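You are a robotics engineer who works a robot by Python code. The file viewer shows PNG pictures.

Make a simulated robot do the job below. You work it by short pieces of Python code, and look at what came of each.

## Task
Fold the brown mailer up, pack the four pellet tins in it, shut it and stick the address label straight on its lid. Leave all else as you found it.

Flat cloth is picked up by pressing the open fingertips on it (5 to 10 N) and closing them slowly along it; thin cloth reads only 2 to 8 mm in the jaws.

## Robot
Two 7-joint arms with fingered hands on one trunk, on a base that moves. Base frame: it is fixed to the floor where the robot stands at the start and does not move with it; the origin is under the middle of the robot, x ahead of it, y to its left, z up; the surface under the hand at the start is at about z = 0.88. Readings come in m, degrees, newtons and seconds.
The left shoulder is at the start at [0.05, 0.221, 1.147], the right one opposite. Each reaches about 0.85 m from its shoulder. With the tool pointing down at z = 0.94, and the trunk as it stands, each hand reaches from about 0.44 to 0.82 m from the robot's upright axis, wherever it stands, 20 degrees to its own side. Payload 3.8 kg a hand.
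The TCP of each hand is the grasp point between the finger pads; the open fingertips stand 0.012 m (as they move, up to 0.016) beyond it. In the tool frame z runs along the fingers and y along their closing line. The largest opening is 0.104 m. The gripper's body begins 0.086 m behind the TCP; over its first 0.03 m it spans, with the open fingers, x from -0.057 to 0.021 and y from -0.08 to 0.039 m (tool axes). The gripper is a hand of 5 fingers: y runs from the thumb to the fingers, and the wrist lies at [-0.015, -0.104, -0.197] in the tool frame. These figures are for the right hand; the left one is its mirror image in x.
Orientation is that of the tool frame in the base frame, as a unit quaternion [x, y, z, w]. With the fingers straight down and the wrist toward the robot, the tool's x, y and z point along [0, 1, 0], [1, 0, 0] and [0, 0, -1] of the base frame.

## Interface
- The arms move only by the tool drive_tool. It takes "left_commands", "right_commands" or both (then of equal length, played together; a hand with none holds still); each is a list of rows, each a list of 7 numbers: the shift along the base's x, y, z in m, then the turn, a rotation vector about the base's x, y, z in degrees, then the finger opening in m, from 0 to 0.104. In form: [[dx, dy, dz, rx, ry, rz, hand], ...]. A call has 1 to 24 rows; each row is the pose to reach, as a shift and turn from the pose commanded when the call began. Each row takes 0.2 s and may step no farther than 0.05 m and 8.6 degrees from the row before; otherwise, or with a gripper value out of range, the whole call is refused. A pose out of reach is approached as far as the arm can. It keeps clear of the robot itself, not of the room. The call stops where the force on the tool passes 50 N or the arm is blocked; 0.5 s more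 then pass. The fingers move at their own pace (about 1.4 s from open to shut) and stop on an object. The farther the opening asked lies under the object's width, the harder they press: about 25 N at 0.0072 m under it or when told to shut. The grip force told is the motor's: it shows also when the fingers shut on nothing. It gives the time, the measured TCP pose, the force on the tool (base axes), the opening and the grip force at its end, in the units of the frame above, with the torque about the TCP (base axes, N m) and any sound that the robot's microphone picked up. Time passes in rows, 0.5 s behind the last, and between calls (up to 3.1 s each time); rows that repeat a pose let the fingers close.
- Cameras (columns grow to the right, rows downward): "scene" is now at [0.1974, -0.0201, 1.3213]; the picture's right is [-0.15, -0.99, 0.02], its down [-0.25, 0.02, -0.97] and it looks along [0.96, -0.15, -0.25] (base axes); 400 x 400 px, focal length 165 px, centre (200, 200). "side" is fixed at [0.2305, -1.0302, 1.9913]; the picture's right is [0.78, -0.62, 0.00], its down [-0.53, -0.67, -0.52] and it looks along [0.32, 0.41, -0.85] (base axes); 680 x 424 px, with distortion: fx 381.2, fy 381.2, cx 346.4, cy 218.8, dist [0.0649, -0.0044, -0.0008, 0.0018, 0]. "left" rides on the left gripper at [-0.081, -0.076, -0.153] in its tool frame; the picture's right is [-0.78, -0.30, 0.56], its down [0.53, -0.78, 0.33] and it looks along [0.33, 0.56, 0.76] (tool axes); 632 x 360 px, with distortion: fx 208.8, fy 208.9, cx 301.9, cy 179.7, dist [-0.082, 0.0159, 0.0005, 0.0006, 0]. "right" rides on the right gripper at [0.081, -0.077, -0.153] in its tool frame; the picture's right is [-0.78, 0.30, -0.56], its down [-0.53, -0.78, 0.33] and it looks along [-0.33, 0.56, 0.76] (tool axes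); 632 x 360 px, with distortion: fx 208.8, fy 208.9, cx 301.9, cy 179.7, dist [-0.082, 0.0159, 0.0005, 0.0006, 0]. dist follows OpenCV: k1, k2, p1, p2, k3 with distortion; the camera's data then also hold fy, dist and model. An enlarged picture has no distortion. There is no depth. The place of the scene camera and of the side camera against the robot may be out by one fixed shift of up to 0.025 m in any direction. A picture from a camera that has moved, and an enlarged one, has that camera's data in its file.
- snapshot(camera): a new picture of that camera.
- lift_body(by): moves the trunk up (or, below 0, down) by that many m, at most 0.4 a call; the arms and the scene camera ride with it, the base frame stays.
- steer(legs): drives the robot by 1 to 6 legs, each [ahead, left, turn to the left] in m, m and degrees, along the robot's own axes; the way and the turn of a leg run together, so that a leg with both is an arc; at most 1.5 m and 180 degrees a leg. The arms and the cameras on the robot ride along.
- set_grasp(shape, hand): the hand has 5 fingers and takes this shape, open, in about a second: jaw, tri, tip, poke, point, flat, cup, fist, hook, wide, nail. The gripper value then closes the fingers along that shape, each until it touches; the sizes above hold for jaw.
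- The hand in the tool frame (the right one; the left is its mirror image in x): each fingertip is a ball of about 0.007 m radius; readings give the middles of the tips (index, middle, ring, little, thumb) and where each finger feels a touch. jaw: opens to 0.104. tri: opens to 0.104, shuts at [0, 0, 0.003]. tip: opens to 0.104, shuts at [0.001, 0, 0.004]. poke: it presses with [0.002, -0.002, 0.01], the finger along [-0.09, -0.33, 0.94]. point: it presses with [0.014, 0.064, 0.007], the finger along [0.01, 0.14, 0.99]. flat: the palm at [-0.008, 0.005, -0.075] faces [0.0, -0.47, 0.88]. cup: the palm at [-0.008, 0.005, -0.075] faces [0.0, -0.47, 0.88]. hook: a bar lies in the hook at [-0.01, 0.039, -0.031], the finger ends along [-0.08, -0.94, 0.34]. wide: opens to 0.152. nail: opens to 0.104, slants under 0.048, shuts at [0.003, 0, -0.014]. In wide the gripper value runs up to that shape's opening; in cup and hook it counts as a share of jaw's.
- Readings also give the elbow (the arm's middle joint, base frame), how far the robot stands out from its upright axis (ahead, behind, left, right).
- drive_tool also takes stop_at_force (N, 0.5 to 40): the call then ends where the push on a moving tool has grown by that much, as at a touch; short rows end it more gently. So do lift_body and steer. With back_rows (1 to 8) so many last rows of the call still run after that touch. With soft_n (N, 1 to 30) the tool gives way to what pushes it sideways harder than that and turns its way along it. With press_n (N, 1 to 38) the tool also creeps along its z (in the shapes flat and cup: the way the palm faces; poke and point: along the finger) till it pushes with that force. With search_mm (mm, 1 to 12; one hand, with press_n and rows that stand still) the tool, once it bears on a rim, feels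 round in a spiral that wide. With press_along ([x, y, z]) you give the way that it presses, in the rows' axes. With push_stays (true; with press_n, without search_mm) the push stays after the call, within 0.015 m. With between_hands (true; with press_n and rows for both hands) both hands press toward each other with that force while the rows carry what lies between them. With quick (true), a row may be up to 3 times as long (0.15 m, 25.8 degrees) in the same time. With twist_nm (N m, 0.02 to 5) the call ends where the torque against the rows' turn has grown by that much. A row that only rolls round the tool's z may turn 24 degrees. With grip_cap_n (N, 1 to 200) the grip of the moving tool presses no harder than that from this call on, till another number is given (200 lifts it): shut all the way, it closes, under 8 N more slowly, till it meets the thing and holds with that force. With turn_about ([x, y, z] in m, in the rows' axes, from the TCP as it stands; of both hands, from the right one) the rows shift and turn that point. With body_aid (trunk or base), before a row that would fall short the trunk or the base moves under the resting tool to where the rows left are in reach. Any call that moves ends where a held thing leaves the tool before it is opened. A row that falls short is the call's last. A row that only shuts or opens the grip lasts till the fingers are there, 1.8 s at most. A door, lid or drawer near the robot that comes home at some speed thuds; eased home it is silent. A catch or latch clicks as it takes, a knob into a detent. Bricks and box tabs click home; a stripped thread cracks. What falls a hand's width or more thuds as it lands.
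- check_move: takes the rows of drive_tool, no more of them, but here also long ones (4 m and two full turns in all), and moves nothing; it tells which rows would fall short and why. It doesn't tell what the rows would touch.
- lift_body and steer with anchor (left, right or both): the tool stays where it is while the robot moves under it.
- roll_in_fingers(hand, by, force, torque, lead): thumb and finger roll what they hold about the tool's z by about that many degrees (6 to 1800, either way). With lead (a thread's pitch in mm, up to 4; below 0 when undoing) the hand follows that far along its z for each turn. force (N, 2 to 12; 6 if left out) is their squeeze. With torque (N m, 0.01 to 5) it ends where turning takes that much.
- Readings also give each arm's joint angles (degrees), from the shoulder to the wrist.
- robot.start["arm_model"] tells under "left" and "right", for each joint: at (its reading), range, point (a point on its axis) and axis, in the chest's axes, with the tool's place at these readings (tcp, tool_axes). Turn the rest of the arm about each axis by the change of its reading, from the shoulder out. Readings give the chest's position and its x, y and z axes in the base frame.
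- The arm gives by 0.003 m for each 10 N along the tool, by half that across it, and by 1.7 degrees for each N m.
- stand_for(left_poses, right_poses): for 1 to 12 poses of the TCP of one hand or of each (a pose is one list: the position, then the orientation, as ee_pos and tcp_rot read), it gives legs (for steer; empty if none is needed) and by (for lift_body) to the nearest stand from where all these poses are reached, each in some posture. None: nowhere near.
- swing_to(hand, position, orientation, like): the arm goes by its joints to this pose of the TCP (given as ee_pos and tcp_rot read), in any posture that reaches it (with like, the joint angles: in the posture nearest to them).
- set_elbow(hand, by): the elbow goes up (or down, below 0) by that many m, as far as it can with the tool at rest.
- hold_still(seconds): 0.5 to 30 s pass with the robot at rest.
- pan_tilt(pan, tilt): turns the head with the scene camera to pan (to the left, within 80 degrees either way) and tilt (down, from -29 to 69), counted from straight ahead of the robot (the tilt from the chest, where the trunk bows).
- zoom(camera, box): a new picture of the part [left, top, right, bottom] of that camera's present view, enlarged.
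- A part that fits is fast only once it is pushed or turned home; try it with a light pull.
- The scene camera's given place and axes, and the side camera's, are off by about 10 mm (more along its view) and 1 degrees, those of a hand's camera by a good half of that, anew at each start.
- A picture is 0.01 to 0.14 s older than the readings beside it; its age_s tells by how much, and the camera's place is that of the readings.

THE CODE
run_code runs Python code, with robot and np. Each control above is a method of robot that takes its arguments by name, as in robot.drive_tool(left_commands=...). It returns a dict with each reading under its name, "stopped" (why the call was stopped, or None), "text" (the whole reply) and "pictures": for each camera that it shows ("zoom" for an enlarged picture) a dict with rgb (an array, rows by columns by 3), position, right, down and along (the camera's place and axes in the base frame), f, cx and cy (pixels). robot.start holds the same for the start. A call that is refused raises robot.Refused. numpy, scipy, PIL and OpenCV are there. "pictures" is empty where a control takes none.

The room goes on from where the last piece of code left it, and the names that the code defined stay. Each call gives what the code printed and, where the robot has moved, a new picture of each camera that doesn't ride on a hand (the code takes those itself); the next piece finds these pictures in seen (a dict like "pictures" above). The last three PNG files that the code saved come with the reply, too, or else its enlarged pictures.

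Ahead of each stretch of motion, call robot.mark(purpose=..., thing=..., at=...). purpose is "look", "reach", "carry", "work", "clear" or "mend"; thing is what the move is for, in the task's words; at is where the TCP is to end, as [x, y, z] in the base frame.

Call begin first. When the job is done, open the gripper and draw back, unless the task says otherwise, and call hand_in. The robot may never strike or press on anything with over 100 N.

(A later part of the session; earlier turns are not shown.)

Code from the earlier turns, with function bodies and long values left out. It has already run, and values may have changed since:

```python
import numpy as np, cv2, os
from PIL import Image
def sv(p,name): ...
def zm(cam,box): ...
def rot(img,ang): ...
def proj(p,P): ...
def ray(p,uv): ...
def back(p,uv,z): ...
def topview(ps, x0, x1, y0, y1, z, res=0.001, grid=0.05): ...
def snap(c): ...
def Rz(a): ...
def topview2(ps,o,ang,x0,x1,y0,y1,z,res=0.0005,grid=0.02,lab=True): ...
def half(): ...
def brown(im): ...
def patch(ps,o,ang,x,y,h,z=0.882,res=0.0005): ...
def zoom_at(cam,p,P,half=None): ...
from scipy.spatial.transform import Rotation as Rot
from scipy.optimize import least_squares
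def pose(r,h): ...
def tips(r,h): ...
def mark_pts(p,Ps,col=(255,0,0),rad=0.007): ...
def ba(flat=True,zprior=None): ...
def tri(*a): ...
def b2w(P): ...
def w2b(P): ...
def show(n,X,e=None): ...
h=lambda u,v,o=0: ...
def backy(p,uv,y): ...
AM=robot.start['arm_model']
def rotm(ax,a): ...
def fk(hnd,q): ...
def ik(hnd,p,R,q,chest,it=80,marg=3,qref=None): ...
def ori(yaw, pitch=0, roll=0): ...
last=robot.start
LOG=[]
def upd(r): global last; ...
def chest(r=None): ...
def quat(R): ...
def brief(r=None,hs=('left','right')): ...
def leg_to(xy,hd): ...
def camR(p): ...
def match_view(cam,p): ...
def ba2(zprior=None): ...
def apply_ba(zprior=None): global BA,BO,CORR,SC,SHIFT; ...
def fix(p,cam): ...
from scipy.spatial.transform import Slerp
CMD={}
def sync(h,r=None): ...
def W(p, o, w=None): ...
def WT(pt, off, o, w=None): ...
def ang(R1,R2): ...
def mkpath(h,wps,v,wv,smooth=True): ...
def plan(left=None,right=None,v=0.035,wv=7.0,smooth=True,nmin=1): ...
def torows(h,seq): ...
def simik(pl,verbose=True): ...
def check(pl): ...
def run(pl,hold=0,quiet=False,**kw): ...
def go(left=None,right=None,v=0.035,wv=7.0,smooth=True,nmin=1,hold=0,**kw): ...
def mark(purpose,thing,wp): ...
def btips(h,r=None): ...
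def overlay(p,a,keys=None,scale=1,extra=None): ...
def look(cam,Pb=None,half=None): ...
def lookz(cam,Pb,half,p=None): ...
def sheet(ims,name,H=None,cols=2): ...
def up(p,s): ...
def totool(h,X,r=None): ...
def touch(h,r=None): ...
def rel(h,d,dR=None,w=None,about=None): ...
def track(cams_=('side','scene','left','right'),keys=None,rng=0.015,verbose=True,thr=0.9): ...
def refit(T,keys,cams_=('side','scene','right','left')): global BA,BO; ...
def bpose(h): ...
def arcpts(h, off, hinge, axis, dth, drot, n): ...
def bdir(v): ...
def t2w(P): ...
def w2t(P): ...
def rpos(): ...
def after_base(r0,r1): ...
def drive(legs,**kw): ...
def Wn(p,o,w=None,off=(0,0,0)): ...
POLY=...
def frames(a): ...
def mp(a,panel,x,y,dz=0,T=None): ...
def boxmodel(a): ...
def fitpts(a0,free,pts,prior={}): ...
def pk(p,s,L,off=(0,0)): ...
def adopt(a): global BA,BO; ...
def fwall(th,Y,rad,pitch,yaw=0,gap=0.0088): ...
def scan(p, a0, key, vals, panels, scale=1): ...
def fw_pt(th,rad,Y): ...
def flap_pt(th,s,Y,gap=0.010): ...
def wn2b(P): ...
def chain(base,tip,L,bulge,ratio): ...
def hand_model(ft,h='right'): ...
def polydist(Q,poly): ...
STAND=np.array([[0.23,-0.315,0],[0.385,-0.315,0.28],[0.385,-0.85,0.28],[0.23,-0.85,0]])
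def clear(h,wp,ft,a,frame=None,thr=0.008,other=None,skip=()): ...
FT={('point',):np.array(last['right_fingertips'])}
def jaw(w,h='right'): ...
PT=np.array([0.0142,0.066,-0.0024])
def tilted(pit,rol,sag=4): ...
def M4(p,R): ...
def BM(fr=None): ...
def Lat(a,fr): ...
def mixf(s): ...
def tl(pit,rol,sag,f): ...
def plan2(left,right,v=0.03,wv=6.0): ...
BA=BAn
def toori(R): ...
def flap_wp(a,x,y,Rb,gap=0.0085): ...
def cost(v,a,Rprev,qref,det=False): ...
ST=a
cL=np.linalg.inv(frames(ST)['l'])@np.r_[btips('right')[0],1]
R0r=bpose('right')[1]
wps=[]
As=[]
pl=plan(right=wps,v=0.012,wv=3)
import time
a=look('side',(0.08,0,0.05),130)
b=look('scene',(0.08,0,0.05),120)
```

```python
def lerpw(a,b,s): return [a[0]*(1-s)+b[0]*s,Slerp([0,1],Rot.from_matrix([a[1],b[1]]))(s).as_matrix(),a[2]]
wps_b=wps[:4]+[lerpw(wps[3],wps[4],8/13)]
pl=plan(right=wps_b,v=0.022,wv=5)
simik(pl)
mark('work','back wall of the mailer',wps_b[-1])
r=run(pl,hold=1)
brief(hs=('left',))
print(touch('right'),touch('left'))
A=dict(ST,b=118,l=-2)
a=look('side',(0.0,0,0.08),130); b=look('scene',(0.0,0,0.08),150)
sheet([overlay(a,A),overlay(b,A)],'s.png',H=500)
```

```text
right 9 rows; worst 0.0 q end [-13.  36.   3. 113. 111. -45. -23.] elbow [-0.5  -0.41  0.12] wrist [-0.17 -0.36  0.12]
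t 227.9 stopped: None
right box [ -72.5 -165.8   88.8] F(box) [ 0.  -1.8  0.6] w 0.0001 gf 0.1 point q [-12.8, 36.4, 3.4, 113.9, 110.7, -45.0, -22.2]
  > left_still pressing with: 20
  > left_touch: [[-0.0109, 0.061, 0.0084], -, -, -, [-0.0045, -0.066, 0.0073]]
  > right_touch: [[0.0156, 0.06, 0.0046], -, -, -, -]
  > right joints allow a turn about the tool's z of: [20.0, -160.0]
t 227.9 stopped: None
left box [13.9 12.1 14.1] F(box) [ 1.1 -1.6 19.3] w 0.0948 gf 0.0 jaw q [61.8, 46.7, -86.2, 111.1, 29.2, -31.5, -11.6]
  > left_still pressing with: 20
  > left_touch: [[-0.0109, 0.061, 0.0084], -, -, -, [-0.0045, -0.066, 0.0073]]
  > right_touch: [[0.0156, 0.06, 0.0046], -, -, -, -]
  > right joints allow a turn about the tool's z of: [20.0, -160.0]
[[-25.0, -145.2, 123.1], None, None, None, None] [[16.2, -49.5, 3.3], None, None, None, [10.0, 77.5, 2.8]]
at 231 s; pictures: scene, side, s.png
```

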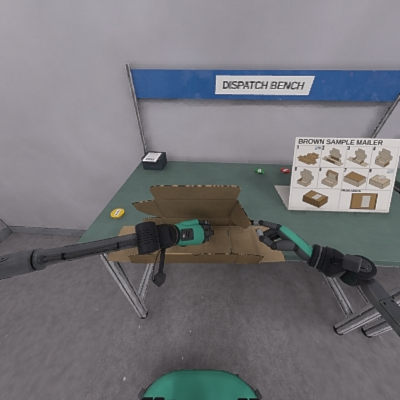

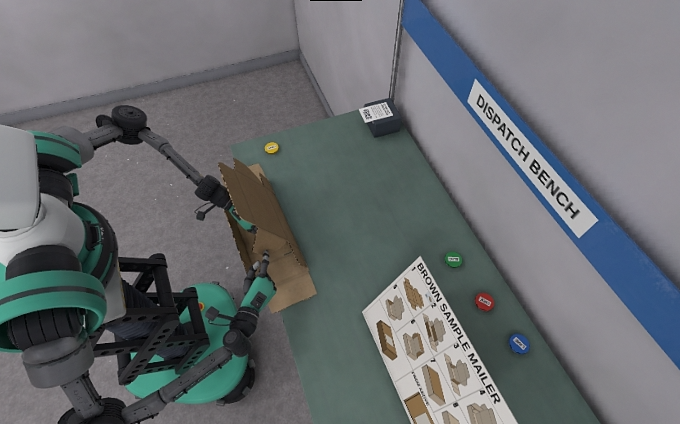

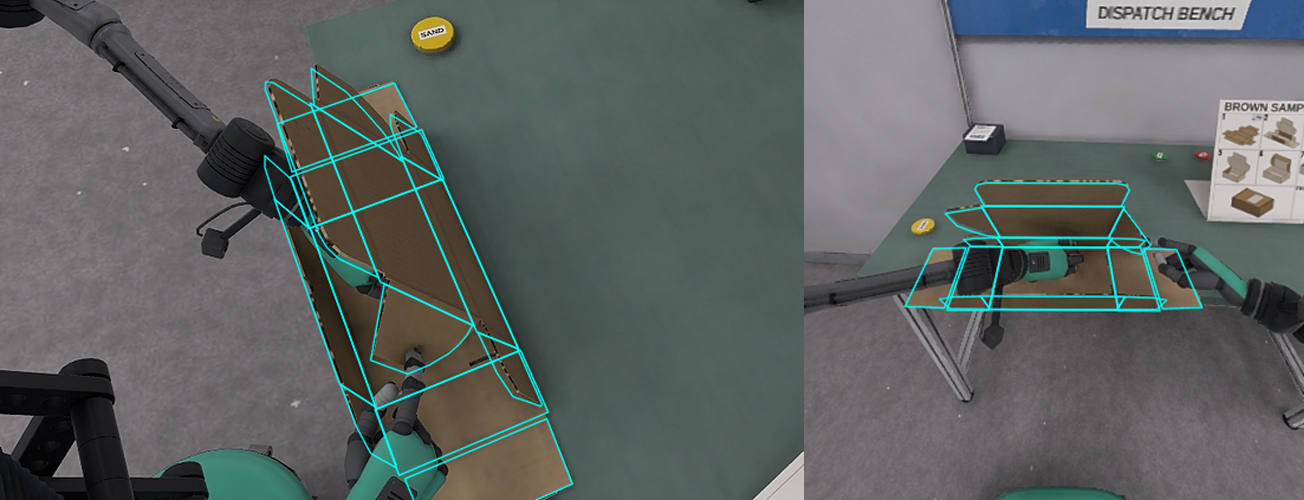

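```python
def topanel(a,panel,Pb):
    T=frames(a)[panel]; v=np.linalg.inv(T)@np.r_[Pb,1]; return np.array([v[0]*1000/SC,v[1]*1000/SC,(v[2]-0.001)*1000])
tipb=btips('right')[0]; print(tipb, topanel(A,'dR',tipb))
a=look('side',(0.0,-0.1,0.1),70); 
print(scan(a,A,'b',np.arange(108,128,1.),['l','t','dR','ebR']), scan(a,A,'dR',np.arange(35,70,1.),['dR']))
print(AM['right']['rg'])
print(toori(bpose('right')[1]))
print(np.round(w2b(rpos()[0]),3),rpos()[1]-BA)
# table edge in box frame
for lat in(-0.25,-0.1,0.07,0.2,0.35): print(np.round(w2b(t2w([0,lat,0]))*1000))
print(LOG[-1].keys())
```

```text
[-0.0222 -0.1494  0.1244] [ 231.1709 -160.1226   -6.9694]
[(116.0, 1.6), (111.0, 1.34), (110.0, 1.19)] [(47.0, 1.45), (48.0, 1.41), (49.0, 1.4)]
[[ -66.  170.]
 [ -23.  147.]
 [-147.  147.]
 [   2.  144.]
 [-164.  164.]
 [-115.  115.]
 [-172.  172.]]
[45.2 41.2 52.6]
[-0.482 -0.016  0.   ] -0.23522874719678377
[ -50. -316.    0.]
[ -40. -167.    0.]
[-29.   3.   0.]
[-20. 133.   0.]
[-10. 282.   0.]
dict_keys(['stopped', 'text', 't', 'left_ee_pos', 'left_tcp_rot', 'left_wrist_force', 'left_still pressing with', 'left_torque', 'left_gripper_width', 'left_gripper_force', 'left_shape', 'left_fingertips', 'left_touch', 'left_joint angles', 'left_elbow', 'right_ee_pos', 'right_tcp_rot', 'right_wrist_force', 'right_torque', 'right_gripper_width', 'right_gripper_force', 'right_shape', 'right_fingertips', 'right_touch', 'right_joint angles', 'right_elbow', "right joints allow a turn about the tool's z of", 'trunk travel left (down, up)', 'robot x, y, heading', 'stands out', 'chest position', 'chest axes', 'head pan, tilt'])
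at 233 s; pictures: 826_zoom.png
```

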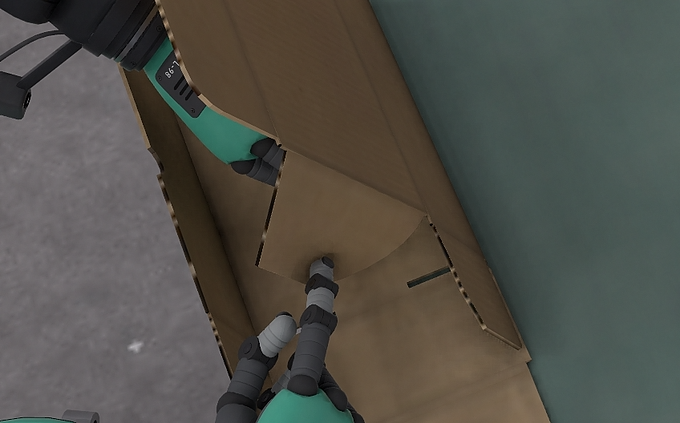

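```python
_HM={}
def hm(ft,h):
    k=(h,np.round(np.array(ft,float),4).tobytes())
    if k not in _HM: _HM[k]=hand_model(ft,h)
    return _HM[k]
def clvec(h,p,R,ft,M,ok=(),other=None):
    # p,R in box frame; M: panels; ok: links allowed to touch (name or (name,panel))
    C_,rad,nm=hm(ft,h);Q=p+C_@R.T;D=np.full(len(Q),0.2)
    for k,poly in M.items():
        c=poly.mean(0);rr=np.linalg.norm(poly-c,axis=1).max()
        near=np.linalg.norm(Q-c,axis=1)<rr+rad+0.03
        if not near.any(): continue
        d=np.full(len(Q),0.2);d[near]=polydist(Q[near],poly)-rad[near]-0.001
        for o in ok:
            if o[1]==k: d[nm==o[0]]+=o[2] if len(o)>2 else 0.2
        D=np.minimum(D,d)
    Tq=w2t(b2w(Q));d=np.where(Tq[:,0]>0,Tq[:,2],np.hypot(Tq[:,0],np.maximum(Tq[:,2],0)))-rad
    for o in ok:
        if o[1]=='bench': d[nm==o[0]]+=o[2] if len(o)>2 else 0.2
    D=np.minimum(D,d);D=np.minimum(D,polydist(Tq,STAND)-rad-0.015)
    if other is not None: D=np.minimum(D,(np.linalg.norm(Q[:,None]-other[0][None],axis=2)-other[1][None]).min(1)-rad-0.012)
    return D
def body(h,wp,ft,q=None):
    # spheres of a hand and its forearm, box frame
    C_,rad,nm=hm(ft,h);Q=w2b(wp[0]+C_@wp[1].T)
    qq,e,pts=ik(h,wp[0],wp[1],last[h+'_joint angles'] if q is None else q,chest(),marg=1)
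    Fa=w2b(np.linspace(pts[5],pts[3],10));return np.vstack([Q,Fa]),np.r_[rad,np.full(10,0.035)]
def optpath(h,keys,R0=None,other=None,marg=0.012,ws=0.02,wp_=0.004,verbose=True):
    Ms=[boxmodel(k['a']) if k.get('a') is not None else {} for k in keys];Rs=[k['o'] if isinstance(k['o'],np.ndarray) and k['o'].shape==(3,3) else ori(*k['o']) for k in keys];n=len(keys)
    def RR(x,i): return Rot.from_rotvec(x[3*i:3*i+3]).as_matrix()@Rs[i]
    cache={}
    def pen(x,i):
        kk=(i,x[3*i:3*i+3].tobytes())
        if kk not in cache:
            k=keys[i];R=RR(x,i);cache[kk]=np.maximum(marg-clvec(h,np.array(k['pt'])-R@np.array(k['off']),R,k['ft'],Ms[i],k.get('ok',()),k.get('other',other)),0)
        return cache[kk]
    def res(x):
        r=[pen(x,i) for i in range(n)]+[x[3*i:3*i+3]*keys[i].get('wp',wp_) for i in range(n)]
        RL=([R0] if R0 is not None else [])+[RR(x,i) for i in range(n)]
        r+=[Rot.from_matrix(b@a.T).as_rotvec()*ws for a,b in zip(RL,RL[1:])]
        return np.concatenate(r)*100
    s=least_squares(res,np.zeros(3*n),diff_step=None,max_nfev=25,x_scale=0.3);out=[]
    for i,k in enumerate(keys):
        R=RR(s.x,i);wp=WT(k['pt'],k['off'],R,k.get('w'));out.append(wp)
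        D=clvec(h,w2b(wp[0]),R,k['ft'],Ms[i],k.get('ok',()),k.get('other',other));nm=hm(k['ft'],h)[2]
        if verbose: print(i,np.round(np.array(k['pt'])*1000),toori(R),'min',round(D.min()*1000),nm[D.argmin()],clear(h,wp,k['ft'],k.get('a'),thr=0.005))
    if verbose: print('cost',round(s.cost,2))
    return out
FP=FT[('point',)]
OL=body('left',CMD['left'],last['left_fingertips'])
def ekey(a,panel,x,y,o,gap=8.3,ft=FP,off=PT,link='index3',**kw):
    return dict(pt=mp(a,panel,x,y,-gap),off=off,a=a,ft=ft,o=o,ok=[(link,panel,0.012)],**kw)
B0=dict(f=70,l=0,dR=20)
seq=[(50,0),(66,20),(68,45),(62,75),(54,105),(48,135)]
t0=time.time()
for o0 in [(80,30,30),(100,30,0),(60,20,50),(110,20,-30)]:
    keys=[ekey(dict(B0,b=b,ebR=e),'ebR',78+45,-(118.5+52),o0) for b,e in seq]
    w_=optpath('right',keys,other=OL); simik(plan(right=w_)); print(time.time()-t0)
```

```text
0 [ 115. -173.   31.] [-33.9 -81.4  52.3] min 3 index2 {'index2-ebR': 4, 'index3-ebR': 0}
1 [  88. -173.   47.] [-22.2 -72.6  62.4] min 10 index2 {'index3-ebR': 0}
2 [  67. -163.   55.] [ -4.  -50.3  65.6] min 11 index3 {'index3-ebR': 0}
3 [  57. -142.   64.] [ 11.  -30.9  65.3] min 11 index3 {'index3-ebR': 0}
4 [  63. -115.   69.] [ 19.8 -17.4  63.6] min 11 index3 {'index3-ebR': 0}
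5 [ 78. -89.  64.] [23.1 -9.9 61.5] min 9 index2 {'index3-ebR': 0}
cost 2.25
right 17 rows; worst 0.036 q end [ 40.  35. -35.  70. 110. -71.  -5.] elbow [-0.29 -0.39  0.17] wrist [ 0.04 -0.33  0.14]
4.878547668457031
0 [ 115. -173.   31.] [-20.6 -69.6  57.3] min 3 index2 {'index2-ebR': 4, 'index3-ebR': 0}
1 [  88. -173.   47.] [  5.  -47.3  67.5] min 9 index2 {'index3-ebR': 0}
2 [  67. -163.   55.] [ 33.8 -15.8  66.1] min 11 index3 {'index3-ebR': 0}
3 [  57. -142.   64.] [48.8  2.8 60.7] min 11 index3 {'index3-ebR': 0}
4 [  63. -115.   69.] [54.1 12.3 55.2] min 11 index3 {'index3-ebR': 0}
5 [ 78. -89.  64.] [54.6 16.4 51.2] min 9 index2 {'index3-ebR': 0}
cost 2.97
right 17 rows; worst 0.0378 q end [ 44.  32. -36.  60. 113. -74. -31.] elbow [-0.27 -0.38  0.17] wrist [ 0.05 -0.34  0.13]
10.782161951065063
0 [ 115. -173.   31.] [-42.1 -88.4  47.9] min 3 index2 {'index2-ebR': 4, 'index3-ebR': 0}
1 [  88. -173.   47.] [-36.1 -84.8  56. ] min 10 index2 {'index3-ebR': 0}
2 [  67. -163.   55.] [-27.  -70.6  60.3] min 11 index3 {'index3-ebR': 0}
3 [  57. -142.   64.] [-18.5 -57.3  62.5] min 11 index3 {'index3-ebR': 0}
4 [  63. -115.   69.] [-12.2 -46.3  63.1] min 11 index3 {'index3-ebR': 0}
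5 [ 78. -89.  64.] [ -9.  -38.4  62.7] min 9 index2 {'index3-ebR': 0}
cost 1.87
right 17 rows; worst 0.038 q end [ 47.  43. -50.  75. 120. -63.  10.] elbow [-0.29 -0.42  0.2 ] wrist [ 0.03 -0.33  0.16]
15.76581859588623
0 [ 115. -173.   31.] [ 57.6  20.1 -18.2] min -4 index2 {'index2-ebR': -3, 'index3-ebR': -7}
1 [  88. -173.   47.] [89.5 38.4 18.9] min 3 index2 {'index2-ebR': 4, 'index3-ebR': 0}
2 [  67. -163.   55.] [91.6 42.3 14.1] min 8 index2 {'index3-ebR': 0}
3 [  57. -142.   64.] [87.7 41.2  7.3] min 11 index2 {'index3-ebR': 0}
4 [  63. -115.   69.] [82.6 39.4  1.4] min 11 index3 {'index3-ebR': 0}
5 [ 78. -89.  64.] [77.  38.7 -3.3] min 11 index3 {'index3-ebR': 0}
cost 5.78
right 23 rows; worst 0.0314 q end [ 38.  26. -24.  60. 110. -71. -91.] elbow [-0.28 -0.35  0.15] wrist [ 0.05 -0.34  0.11]
19.97046971321106
at 233 s; pictures: none, as the robot has not moved
```

```python
def shoulder(h):
    cp,cR=chest();P,R_,pts,axs=fk(h,np.array(last[h+'_joint angles']));return w2b(pts[1]@cR.T+cp),R_.T@(pts[5]-P),R_.T@axs[6]
print(shoulder('right'),shoulder('left'))
def optpath(h,keys,R0=None,other=None,marg=0.012,ws=0.02,wp_=0.004,verbose=True,wik=1.0,q0=None,nfev=25):
    Ms=[boxmodel(k['a']) if k.get('a') is not None else {} for k in keys];Rs=[k['o'] if isinstance(k['o'],np.ndarray) and k['o'].shape==(3,3) else ori(*k['o']) for k in keys];n=len(keys)
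    S_,Wt,_=shoulder(h)
    def RR(x,i): return Rot.from_rotvec(x[3*i:3*i+3]).as_matrix()@Rs[i]
    cache={}
    def pen(x,i):
        kk=(i,x[3*i:3*i+3].tobytes())
        if kk not in cache:
            k=keys[i];R=RR(x,i);p=np.array(k['pt'])-R@np.array(k['off']);d=np.linalg.norm(p+R@Wt-S_)
            cache[kk]=np.r_[np.maximum(marg-clvec(h,p,R,k['ft'],Ms[i],k.get('ok',()),k.get('other',other)),0),wik*max(d-0.575,0),wik*max(0.27-d,0)]
        return cache[kk]
    def res(x):
        r=[pen(x,i) for i in range(n)]+[x[3*i:3*i+3]*keys[i].get('wp',wp_) for i in range(n)]
        RL=([R0] if R0 is not None else [])+[RR(x,i) for i in range(n)]
        r+=[Rot.from_matrix(b@a.T).as_rotvec()*ws for a,b in zip(RL,RL[1:])]
        return np.concatenate(r)*100
    s=least_squares(res,np.zeros(3*n),max_nfev=nfev,x_scale=0.3);out=[];q=np.array(last[h+'_joint angles'] if q0 is None else q0);ch=chest()
    for i,k in enumerate(keys):
        R=RR(s.x,i);wp=WT(k['pt'],k['off'],R,k.get('w'));out.append(wp)
        if verbose:
            D=clvec(h,w2b(wp[0]),R,k['ft'],Ms[i],k.get('ok',()),k.get('other',other));nm=hm(k['ft'],h)[2];q,e,pts=ik(h,wp[0],wp[1],q,ch,marg=2)
            print(i,np.round(np.array(k['pt'])*1000),toori(R),'min',round(D.min()*1000),nm[D.argmin()],clear(h,wp,k['ft'],k.get('a'),thr=0.005),'ik',round(e,3),np.round(q).astype(int))
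    if verbose: print('cost',round(s.cost,2))
    return out
for o0 in [(45,0,30),(20,-30,20),(70,10,40)]:
    keys=[ekey(dict(B0,b=50,ebR=0),'ebR',78+73.5,-(118.5+54),o0,gap=6.5)]+[ekey(dict(B0,b=b,ebR=e),'ebR',78+hh,-(118.5+52),o0) for b,e,hh in [(68,18,64),(72,45,58),(64,75,55),(55,105,53),(48,135,52)]]
    w_=optpath('right',keys,other=OL)
```

```text
(array([-0.4562, -0.2367,  0.3527]), array([-0.0149, -0.1044, -0.1972]), array([-0.0001,  0.6019,  0.7986])) (array([-0.4548,  0.2055,  0.3529]), array([ 0.0151, -0.1045, -0.1973]), array([-0.    , -0.6018, -0.7987]))
0 [ 132. -175.   54.] [ 18.3 -15.2  42.7] min 9 index2 {'index3-ebR': -1} ik 0.0 [ 54  35 -37  56  94 -79  -8]
1 [  96. -173.   64.] [ 21.8 -18.1  48.8] min 6 index2 {'index3-ebR': 0} ik 0.0 [ 53  36 -36  56 100 -86 -11]
2 [  67. -163.   67.] [ 25.7 -13.7  52.7] min 9 index2 {'index3-ebR': 0} ik 0.0 [ 45  39 -32  65 105 -84 -10]
3 [  60. -142.   73.] [28.4 -8.  52.4] min 11 index2 {'index3-ebR': 0} ik 0.0 [ 39  41 -31  75 105 -77  -8]
4 [  66. -115.   75.] [29.7 -3.8 50.8] min 11 index3 {'index3-ebR': 0} ik 0.0 [ 38  40 -31  79 102 -71  -5]
5 [ 82. -89.  69.] [29.9 -1.3 49.3] min 10 index2 {'index3-ebR': 0} ik 0.0 [ 39  37 -33  79  99 -67  -4]
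cost 0.55
0 [ 132. -175.   54.] [ -0.7 -32.5  41. ] min 9 index2 {'index3-ebR': -1} ik 0.0 [ 58  34 -41  56  91 -83   9]
1 [  96. -173.   64.] [ -0.1 -39.2  45.6] min 7 index2 {'index3-ebR': 0} ik 0.0 [ 57  35 -40  56  97 -90   7]
2 [  67. -163.   67.] [ -0.4 -38.7  49.1] min 9 index2 {'index3-ebR': 0} ik 0.0 [ 49  40 -36  68 100 -87  10]
3 [  60. -142.   73.] [  0.4 -34.3  49.9] min 10 index2 {'index3-ebR': 0} ik 0.0 [ 44  43 -35  78 100 -80  15]
4 [  66. -115.   75.] [  1.4 -29.6  49.4] min 11 index2 {'index3-ebR': 0} ik 0.0 [ 42  42 -35  83  97 -74  19]
5 [ 82. -89.  69.] [  2.  -26.1  48.6] min 10 index2 {'index3-ebR': 0} ik 0.0 [ 43  39 -37  84  92 -70  22]
cost 0.56
0 [ 132. -175.   54.] [23.7 -9.9 42.4] min 9 index2 {'index3-ebR': -1} ik 0.0 [ 53  35 -36  56  95 -78 -13]
1 [  96. -173.   64.] [ 28.4 -11.3  48.5] min 6 index2 {'index3-ebR': 0} ik 0.0 [ 51  36 -34  56 101 -85 -16]
2 [  67. -163.   67.] [35.1 -5.5 53. ] min 9 index2 {'index3-ebR': 0} ik 0.0 [ 45  37 -31  61 106 -85 -18]
3 [  60. -142.   73.] [39.2  0.7 52.8] min 11 index2 {'index3-ebR': 0} ik 0.0 [ 40  38 -29  69 107 -80 -17]
4 [  66. -115.   75.] [41.   4.8 51.2] min 11 index3 {'index3-ebR': 0} ik 0.0 [ 39  37 -30  73 105 -74 -16]
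5 [ 82. -89.  69.] [41.2  7.3 49.7] min 10 index2 {'index3-ebR': 0} ik 0.0 [ 39  34 -31  72 103 -70 -16]
cost 0.62
at 233 s; pictures: none, as the robot has not moved
```

```python
Rn=bpose('right')[1];R1=ori(24,-4,48)
sl=Slerp([0,1],Rot.from_matrix([Rn,R1]))
ws_=[]
for b,d,s in [(104,44,0.2),(90,39,0.42),(76,33,0.62),(62,26,0.8),(52,15,0.92),(45,0,1.0)]:
    A_=dict(f=70,b=b,l=-2,dR=d);wp=WT(mp(A_,'dR',229 if b>55 else 222,-160,-8.3),PT,sl(s).as_matrix());ws_.append(wp)
    print(b,np.round(w2b(wp[0]+wp[1]@PT)*1000),clear('right',wp,FP,A_,thr=0.008))
pl=plan(right=ws_,v=0.03,wv=6);simik(pl)
```

```text
104 [  17. -154.  144.] {'index3-dR': 0}
90 [  57. -156.  155.] {'index2-dR': 7, 'index3-dR': 0}
76 [  99. -159.  154.] {'index2-dR': 5, 'index3-dR': 0}
62 [ 141. -161.  142.] {'index2-dR': 2, 'index3-dR': 0}
52 [ 167. -163.  118.] {'index2-dR': -3, 'index3-dR': -2}
45 [ 190. -162.   96.] {'index3-dR': -6, 'index1-dR': 7, 'index2-dR': -9}
right 8 rows; worst 0.0001 q end [ 63.  25. -33.  36.  96. -78. -19.] elbow [-0.21 -0.35  0.24] wrist [ 0.12 -0.38  0.21]
at 233 s; pictures: none, as the robot has not moved
```

```python
R1=ori(38,14,56)
sl=Slerp([0,1],Rot.from_matrix([Rn,R1]))
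ws_=[]
for b,d,s,y in [(104,45,0.25,-160),(90,41,0.5,-160),(76,37,0.75,-161),(63,31,0.95,-163),(55,24,1,-168)]:
    A_=dict(f=70,b=b,l=-2,dR=d);wp=WT(mp(A_,'dR',229,y,-8.3),PT,sl(s).as_matrix());ws_.append(wp)
    print(b,np.round(w2b(wp[0]+wp[1]@PT)*1000),clear('right',wp,FP,A_,thr=0.008))
ws_.append(WT((0.165,-0.203,0.108),PT,(32,2,50)))
for b in(45,50,60):
    for d in (0,25): print(b,d,clear('right',ws_[-1],FP,dict(f=70,b=b,dR=d),thr=0.012))
pl=plan(right=ws_,v=0.03,wv=6);simik(pl)
mark('clear','back wall of the mailer',ws_[-1])
r=run(pl)
a=look('side',(0.1,-0.02,0.08),130); b=look('scene',(0.1,0,0.08),120)
A=dict(f=70,b=52,l=0,dR=20)
print(scan(a,A,'b',np.arange(40,70,1.),['l','t','dL','ebL']))
sheet([overlay(a,A),overlay(b,A)],'s.png',H=500)
```

```text
104 [  16. -154.  144.] {'index3-dR': 0}
90 [  55. -156.  155.] {'index2-dR': 8, 'index3-dR': 0}
76 [  96. -158.  155.] {'index2-dR': 7, 'index3-dR': 0}
63 [ 133. -162.  146.] {'index2-dR': 5, 'index3-dR': 0}
55 [ 156. -169.  134.] {'index2-dR': 3, 'index3-dR': 0}
45 0 {}
45 25 {}
50 0 {}
50 25 {}
60 0 {}
60 25 {}
right 9 rows; worst 0.0001 q end [ 62.  29. -30.  35. 101. -84. -26.] elbow [-0.22 -0.37  0.24] wrist [ 0.1  -0.44  0.21]
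t 237.1 stopped: None
right box [ 111.1 -244.    93. ] F(box) [-0.2 -0.1  0.3] w 0.0001 gf 0.1 point q [62.1, 28.4, -28.1, 33.9, 98.5, -84.8, -26.6]
  > left_still pressing with: 20
  > left_touch: [[-0.0097, 0.0605, 0.0086], -, -, -, [-0.002, -0.0651, 0.008]]
  > right joints allow a turn about the tool's z of: [100.0, 0.0]
[(53.0, 3.32), (52.0, 3.25), (51.0, 2.85)]
at 240 s; pictures: scene, side, s.png
```

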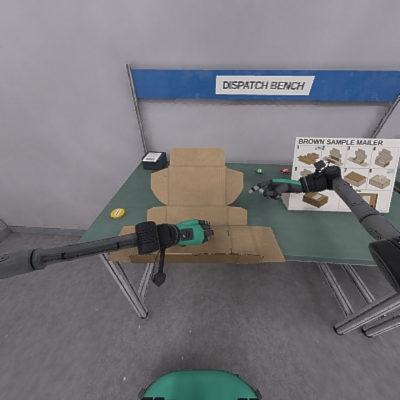

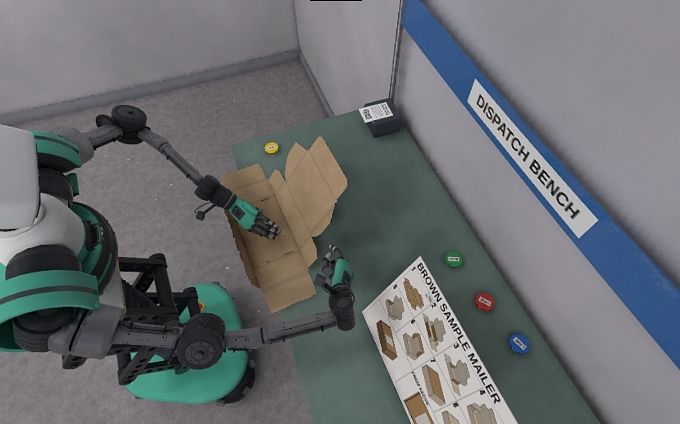

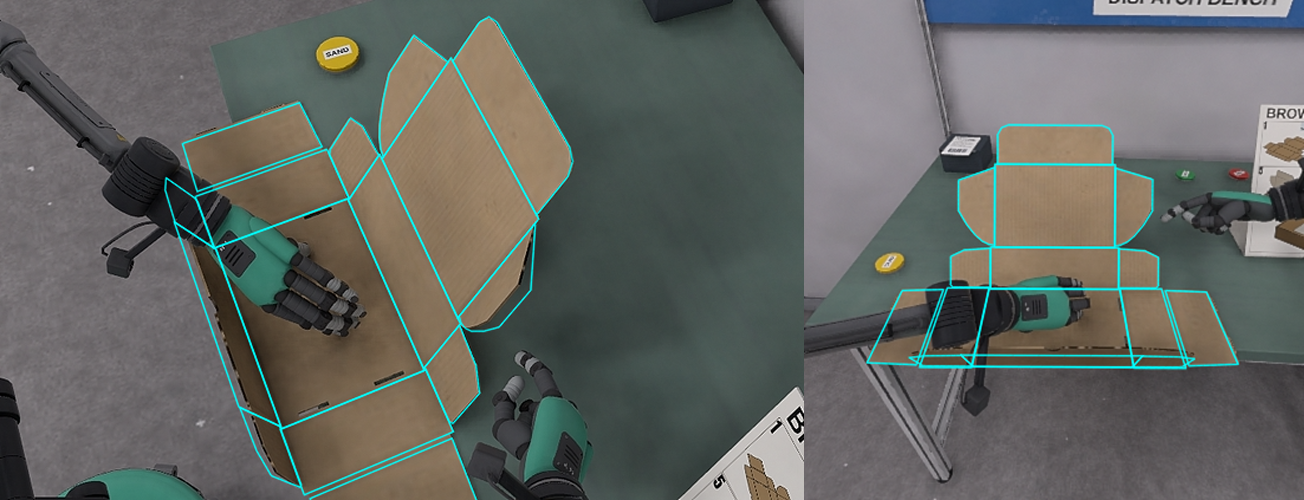

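```python
A=dict(f=70,b=52.5,l=0,dR=27)
a=look('side',(0.03,-0.14,0.05),70); c=look('right'); c2=look('right',(0.0,-0.14,0.03),150)
print('dR',scan(a,A,'dR',np.arange(10,45,1.),['dR']),'f',scan(a,A,'f',np.arange(60,80,1.),['f','efR']),'b',scan(a,A,'b',np.arange(45,60,.5),['ebR']))
print('f',scan(c2,A,'f',np.arange(60,80,1.),['f','efR']),'b',scan(c2,A,'b',np.arange(45,60,.5),['ebR']))
Image.fromarray(overlay(a,A,scale=2)).save('a.png');Image.fromarray(overlay(c,A,scale=2)).save('b.png')
```

```text
dR [(31.0, 4.72), (29.0, 4.56), (32.0, 4.52)] f [(76.0, 3.0), (75.0, 2.91), (77.0, 2.8)] b [(51.5, 1.47), (52.0, 1.47), (53.0, 1.46)]
f [(76.0, 2.47), (75.0, 2.34), (77.0, 2.32)] b [(50.0, 1.67), (49.5, 1.66), (51.0, 1.65)]
at 245 s; pictures: a.png, b.png
```

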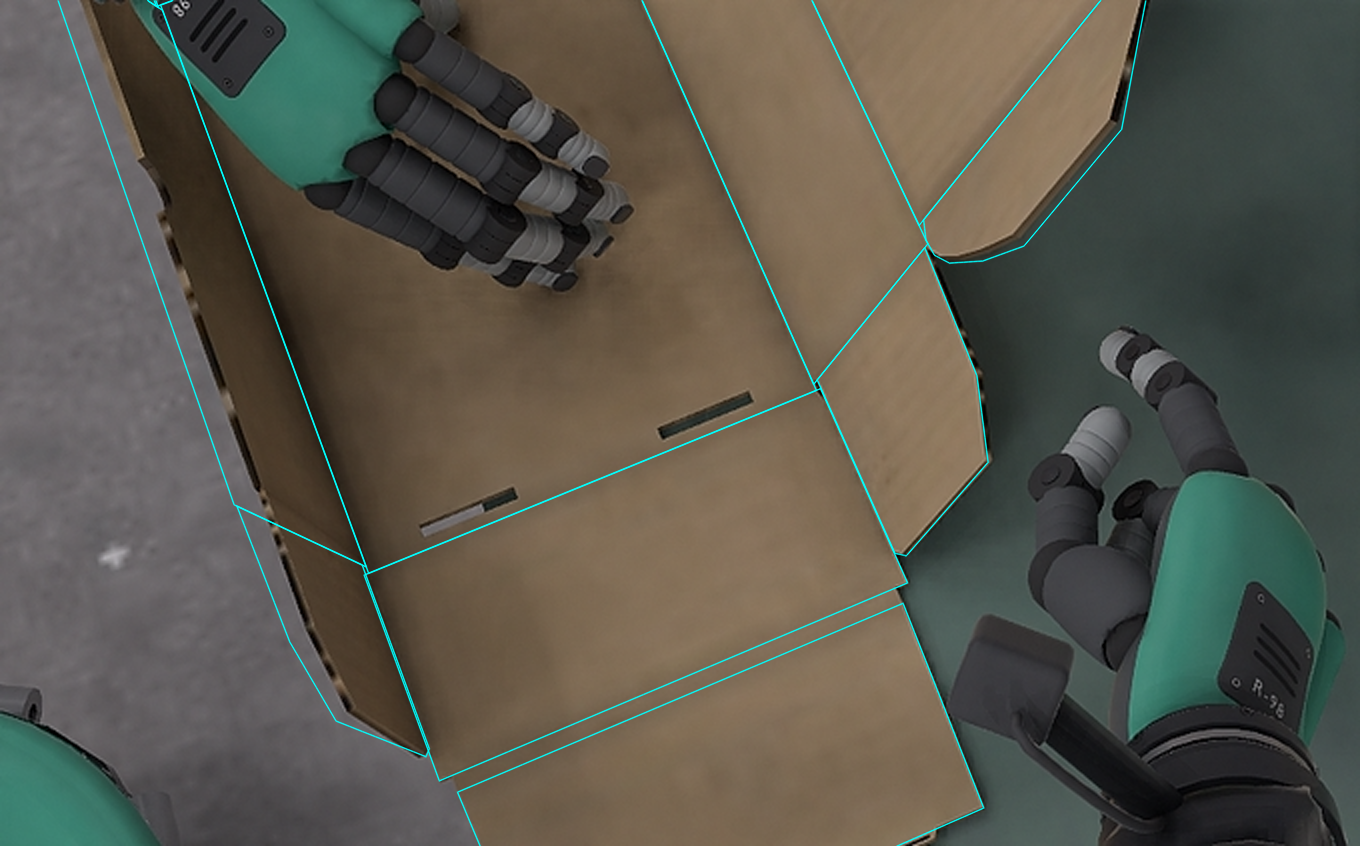

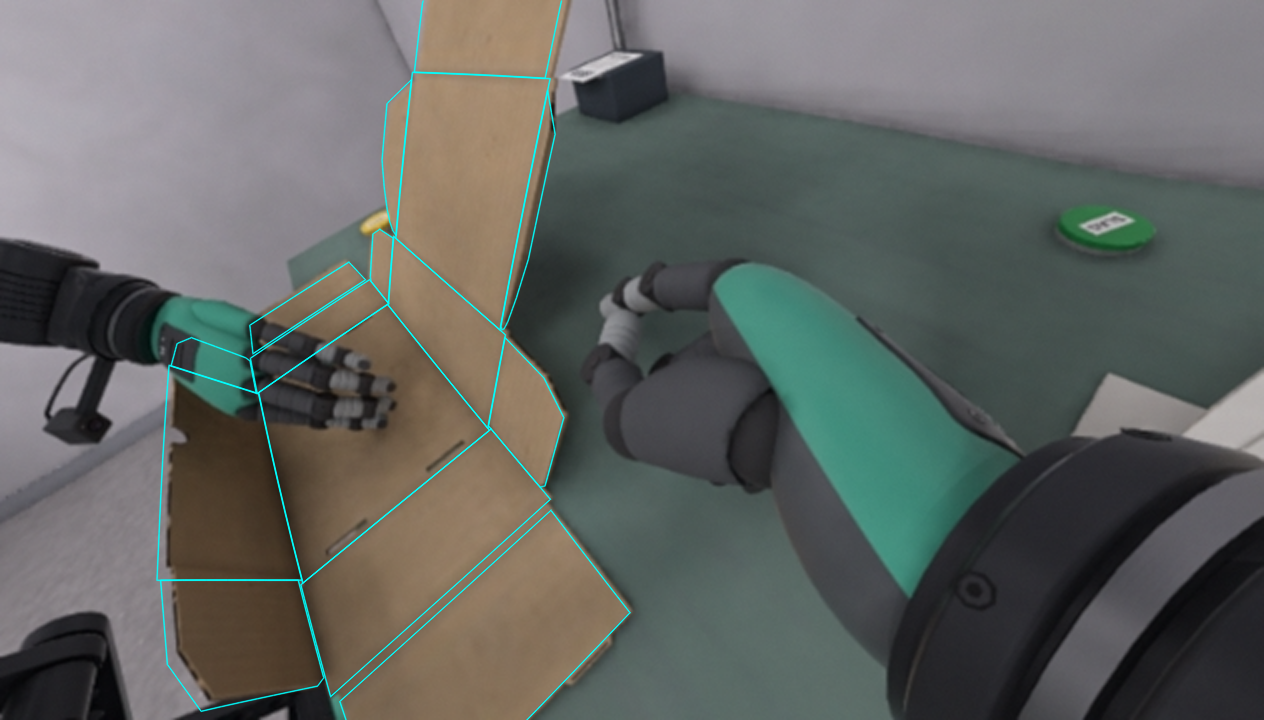

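```python
ST=dict(f=76,b=52,l=0,dR=30)
o0=(26,-8,46)
k0=dict(pt=mp(ST,'ebR',78+80,-(118.5+60),-17),off=PT,a=ST,ft=FP,o=o0)
keys=[k0,ekey(dict(ST,b=52,ebR=0),'ebR',78+71.5,-(118.5+54),o0,gap=7.5)]+[ekey(dict(ST,b=b,ebR=e),'ebR',78+hh,-(118.5+52),o0) for b,e,hh in [(68,18,62),(72,45,57),(65,72,54),(58,95,52),(53,117,51),(50,137,50)]]
wE=optpath('right',keys,R0=bpose('right')[1],other=OL)
pl=plan(right=wE,v=0.022,wv=5);simik(pl)
```

```text
0 [ 142. -181.   54.] [21.7 -5.6 47. ] min 12 index3 {} ik 0.0 [ 48  34 -29  56  96 -75 -13]
1 [ 130. -175.   54.] [ 17.  -14.4  47.1] min 7 index2 {'index3-ebR': -1} ik 0.0 [ 50  34 -32  56  94 -79  -8]
2 [  95. -173.   62.] [ 15.8 -21.9  52.5] min 5 index2 {'index3-ebR': 0} ik 0.0 [ 50  34 -31  56  99 -87  -7]
3 [  67. -163.   66.] [ 17.  -20.   56.2] min 9 index2 {'index3-ebR': 0} ik 0.0 [ 42  38 -28  66 103 -84  -4]
4 [  59. -144.   71.] [ 18.1 -15.8  56.2] min 11 index3 {'index3-ebR': 0} ik 0.0 [ 36  40 -26  76 103 -78  -1]
5 [  62. -124.   74.] [ 18.8 -12.1  55.2] min 11 index3 {'index3-ebR': 0} ik 0.0 [ 34  39 -26  81 101 -73   2]
6 [  70. -104.   73.] [19.  -9.1 54.2] min 11 index3 {'index3-ebR': 0} ik 0.0 [ 33  38 -27  84  98 -68   5]
7 [ 79. -87.  67.] [18.9 -6.8 53.3] min 10 index2 {'index3-ebR': 0} ik 0.0 [ 33  37 -28  85  94 -64   6]
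cost 0.65
right 12 rows; worst 0.0001 q end [ 33.  37. -28.  85.  94. -64.   6.] elbow [-0.31 -0.4   0.15] wrist [ 0.   -0.31  0.17]
at 245 s; pictures: none, as the robot has not moved
```

```python
mark('work','right back ear of the mailer',wE[-1])
r=run(pl,hold=1)
print(touch('right'),btips('right')[0])
A=dict(ST,b=50,ebR=135)
a=look('side',(0.06,-0.12,0.05),55); c=look('scene',(0.06,-0.12,0.05),50)
sheet([overlay(a,A),overlay(c,A)],'s.png',H=500)
```

```text
t 248.3 stopped: None
right box [  20.9 -118.5   60. ] F(box) [-0.4 -0.5  0.8] w 0.0001 gf 0.2 point q [33.8, 37.6, -30.2, 84.7, 95.9, -62.8, 6.3]
  > left_still pressing with: 20
  > left_touch: [[-0.0095, 0.0612, 0.0078], -, -, -, [-0.0016, -0.0652, 0.0079]]
  > right_touch: [[0.0109, 0.069, 0.006], -, -, -, -]
  > right joints allow a turn about the tool's z of: [140.0, -70.0]
[[79.4, -80.0, 60.3], None, None, None, None] [ 0.0741 -0.0849  0.0671]
at 251 s; pictures: scene, side, s.png
```

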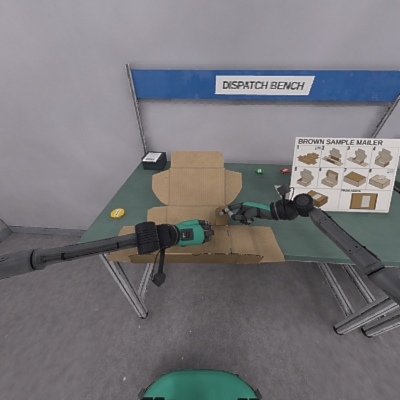

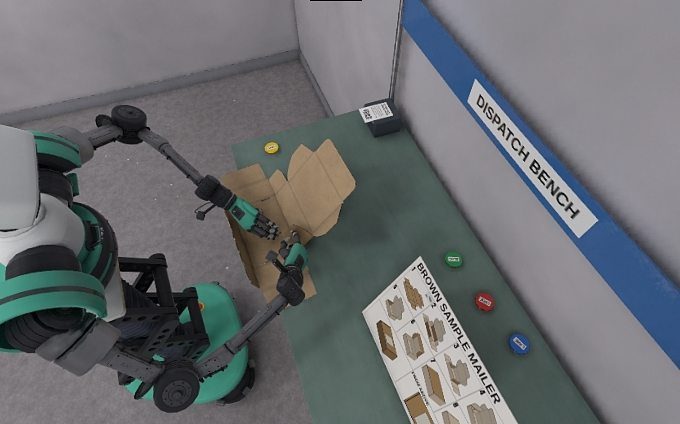

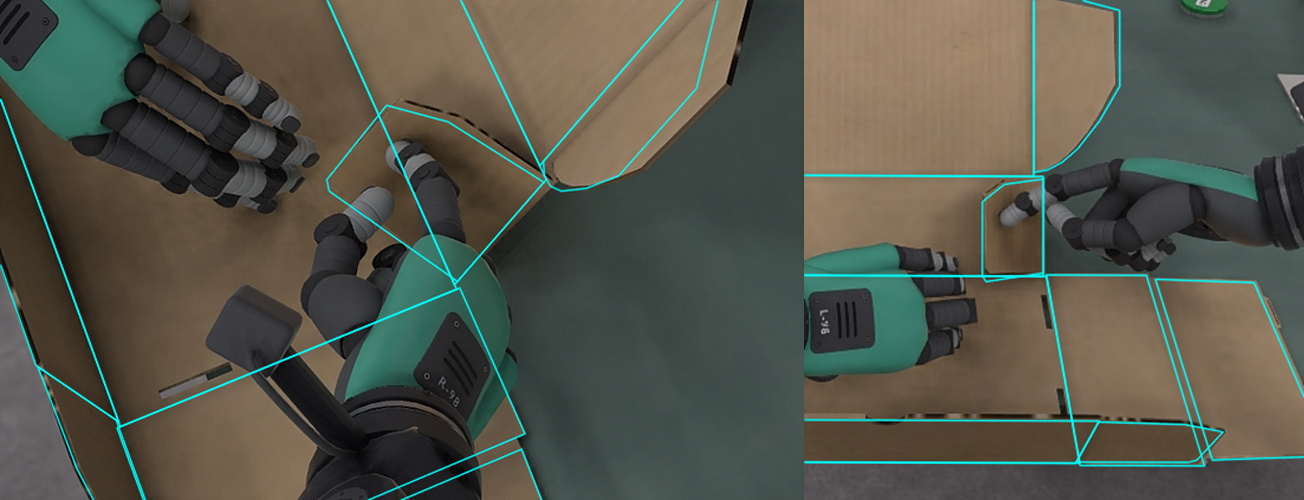

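```python
print(scan(a,A,'b',np.arange(38,55,.5),['l','dR']))
A['b']=44.5
print(scan(a,A,'ebR',np.arange(110,145,1.),['ebR']),scan(c,A,'ebR',np.arange(110,145,1.),['ebR']))
ST=dict(f=76,b=52,l=0,dR=30,ebR=75)
for o0 in [(10,10,30),(30,30,20),(-10,20,0),(50,20,30)]:
    k0=dict(pt=mp(ST,'efR',-78-50,-(118.5+52),-22),off=PT,a=ST,ft=FP,o=o0)
    keys=[k0]+[ekey(dict(ST,f=f,efR=e),'efR',-78-hh,-(118.5+52),o0) for f,e,hh in [(76,0,50),(86,20,50),(86,45,50),(82,72,50),(77,95,50),(72,117,50),(69,137,50)]]
    wF=optpath('right',keys,other=OL)
```

```text
[(45.0, 3.45), (45.5, 3.43), (46.0, 2.75)]
[(133.0, 1.68), (134.0, 1.66), (132.0, 1.6)] [(134.0, 1.44), (133.0, 1.44), (132.0, 1.39)]
0 [-113. -173.   45.] [ 9.7 35.5 44.5] min 12 index3 {} ik 0.0 [-49  32  -2 132  38   3  26]
1 [ -99. -173.   48.] [ 9.8 36.7 45.1] min 8 index2 {'index3-efR': 0} ik 0.0 [-46  31  -3 131  38   2  26]
2 [ -72. -173.   52.] [10.6 29.7 45.6] min 10 index2 {'index3-efR': 0} ik 0.0 [-40  40  -1 131  44  -7  31]
3 [ -51. -163.   54.] [11.1 21.  46.5] min 11 index3 {'index3-efR': 0} ik 0.0 [-31  53  -3 129  53 -13  36]
4 [ -39. -144.   58.] [11.1 11.7 47.5] min 11 index3 {'index3-efR': 0} ik 0.0 [-18  65 -12 127  67 -17  36]
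5 [ -39. -124.   62.] [10.3  1.5 48.3] min 11 index3 {'index3-efR': 0} ik 0.0 [ -2  69 -22 125  83 -25  30]
6 [ -46. -104.   65.] [ 8.7 -9.4 48.5] min 11 index3 {'index3-efR': 0} ik 0.0 [  8  65 -26 122  89 -40  28]
7 [-58. -87.  63.] [  6.6 -20.3  48.1] min 11 index3 {'index3-efR': 0} ik 0.0 [ 17  60 -30 119  92 -53  29]
cost 0.63
0 [-113. -173.   45.] [32.2 53.3 17.4] min 12 index3 {} ik 0.0 [-37   4  14 117 116 -44 -91]
1 [ -99. -173.   48.] [32.2 54.3 17.2] min 8 index2 {'index3-efR': 0} ik 0.0 [-35   5  13 116 115 -44 -90]
2 [ -72. -173.   52.] [36.  51.  18.5] min 11 index3 {'index3-efR': 0} ik 0.0 [-29  13  11 114 112 -42 -79]
3 [ -51. -163.   54.] [40.1 47.3 20.2] min 11 index3 {'index3-efR': 0} ik 0.0 [-24  21   8 112 109 -41 -69]
4 [ -39. -144.   58.] [45.  45.1 22. ] min 11 ring2 {'index3-efR': 0} ik 0.0 [-18  26   4 110 107 -43 -62]
5 [ -39. -124.   62.] [51.  44.7 24.1] min 11 index3 {'index3-efR': 0} ik 0.0 [-12  29   0 107 108 -47 -60]
6 [ -46. -104.   65.] [57.  44.  25.8] min 10 index2 {'index3-efR': 0} ik 0.0 [ -9  30  -3 105 109 -52 -58]
7 [-58. -87.  63.] [49.7 47.3 28.2] min -8 thumb3 {'thumb2-f': 3, 'thumb3-f': -7, 'thumb2-efR': 3, 'thumb3-efR': -7, 'index3-efR': 0} ik 0.0 [-17  25  -3 112 106 -41 -59]
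cost 7.63
0 [-113. -173.   45.] [ 3.4 34.8 30.8] min 12 index3 {} ik 0.0 [-51  18  -3 136  -8  -6  48]
1 [ -99. -173.   48.] [ 4.2 35.7 31.9] min 8 index2 {'index3-efR': 0} ik 0.0 [-48  19  -3 135  -6  -7  49]
2 [ -72. -173.   52.] [ 6.  30.  33.7] min 10 index2 {'index3-efR': 0} ik 0.0 [-41  33  -3 136   3 -16  55]
3 [ -51. -163.   54.] [ 7.9 22.5 36.5] min 11 index2 {'index3-efR': 0} ik 0.0 [-32  49  -5 134  17 -21  61]
4 [ -39. -144.   58.] [ 9.2 13.2 39.6] min 10 index2 {'index3-efR': 0} ik 0.0 [-17  65 -14 132  35 -22  63]
5 [ -39. -124.   62.] [ 9.   1.7 41.8] min 10 index2 {'index3-efR': 0} ik 0.0 [  6  73 -31 129  64 -26  49]
6 [ -46. -104.   65.] [  7.6 -10.9  42.3] min 10 index2 {'index3-efR': 0} ik 0.0 [ 21  70 -38 125  82 -40  38]
7 [-58. -87.  63.] [  5.9 -20.4  41.6] min 11 index2 {'index3-efR': 0} ik 0.0 [ 27  64 -40 122  86 -53  38]
cost 1.02
0 [-113. -173.   45.] [35.3 51.6 16.7] min 12 index3 {} ik 0.0 [-39  54  -9 117  22  28  27]
1 [ -99. -173.   48.] [34.6 52.9 16.4] min 7 index2 {'index3-efR': 0} ik 0.0 [-36  52 -10 116  22  27  27]
2 [ -72. -173.   52.] [40.  48.7 17.8] min 10 index2 {'index3-efR': 0} ik 0.0 [-25  63 -17 113  22  25  37]
3 [ -51. -163.   54.] [46.2 43.9 19.7] min 11 index3 {'index3-efR': 0} ik 0.0 [ -4  71 -34 109  15  25  54]
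4 [ -39. -144.   58.] [52.4 40.2 21.9] min 11 index3 {'index3-efR': 0} ik 0.0 [ 17  72 -51 105   0  28  74]
5 [ -39. -124.   62.] [58.6 37.3 24.1] min 11 index3 {'index3-efR': 0} ik 0.0 [ 31  70 -61 102 -13  32  90]
6 [ -46. -104.   65.] [64.7 34.9 25.9] min 11 index3 {'index3-efR': 0} ik 0.0 [ 40  67 -67 100 -22  38 100]
7 [-58. -87.  63.] [70.6 32.8 27.2] min 11 index2 {'index3-efR': 0} ik 0.0 [ 45  64 -71  97 -27  44 106]
cost 0.61
at 251 s; pictures: none, as the robot has not moved
```

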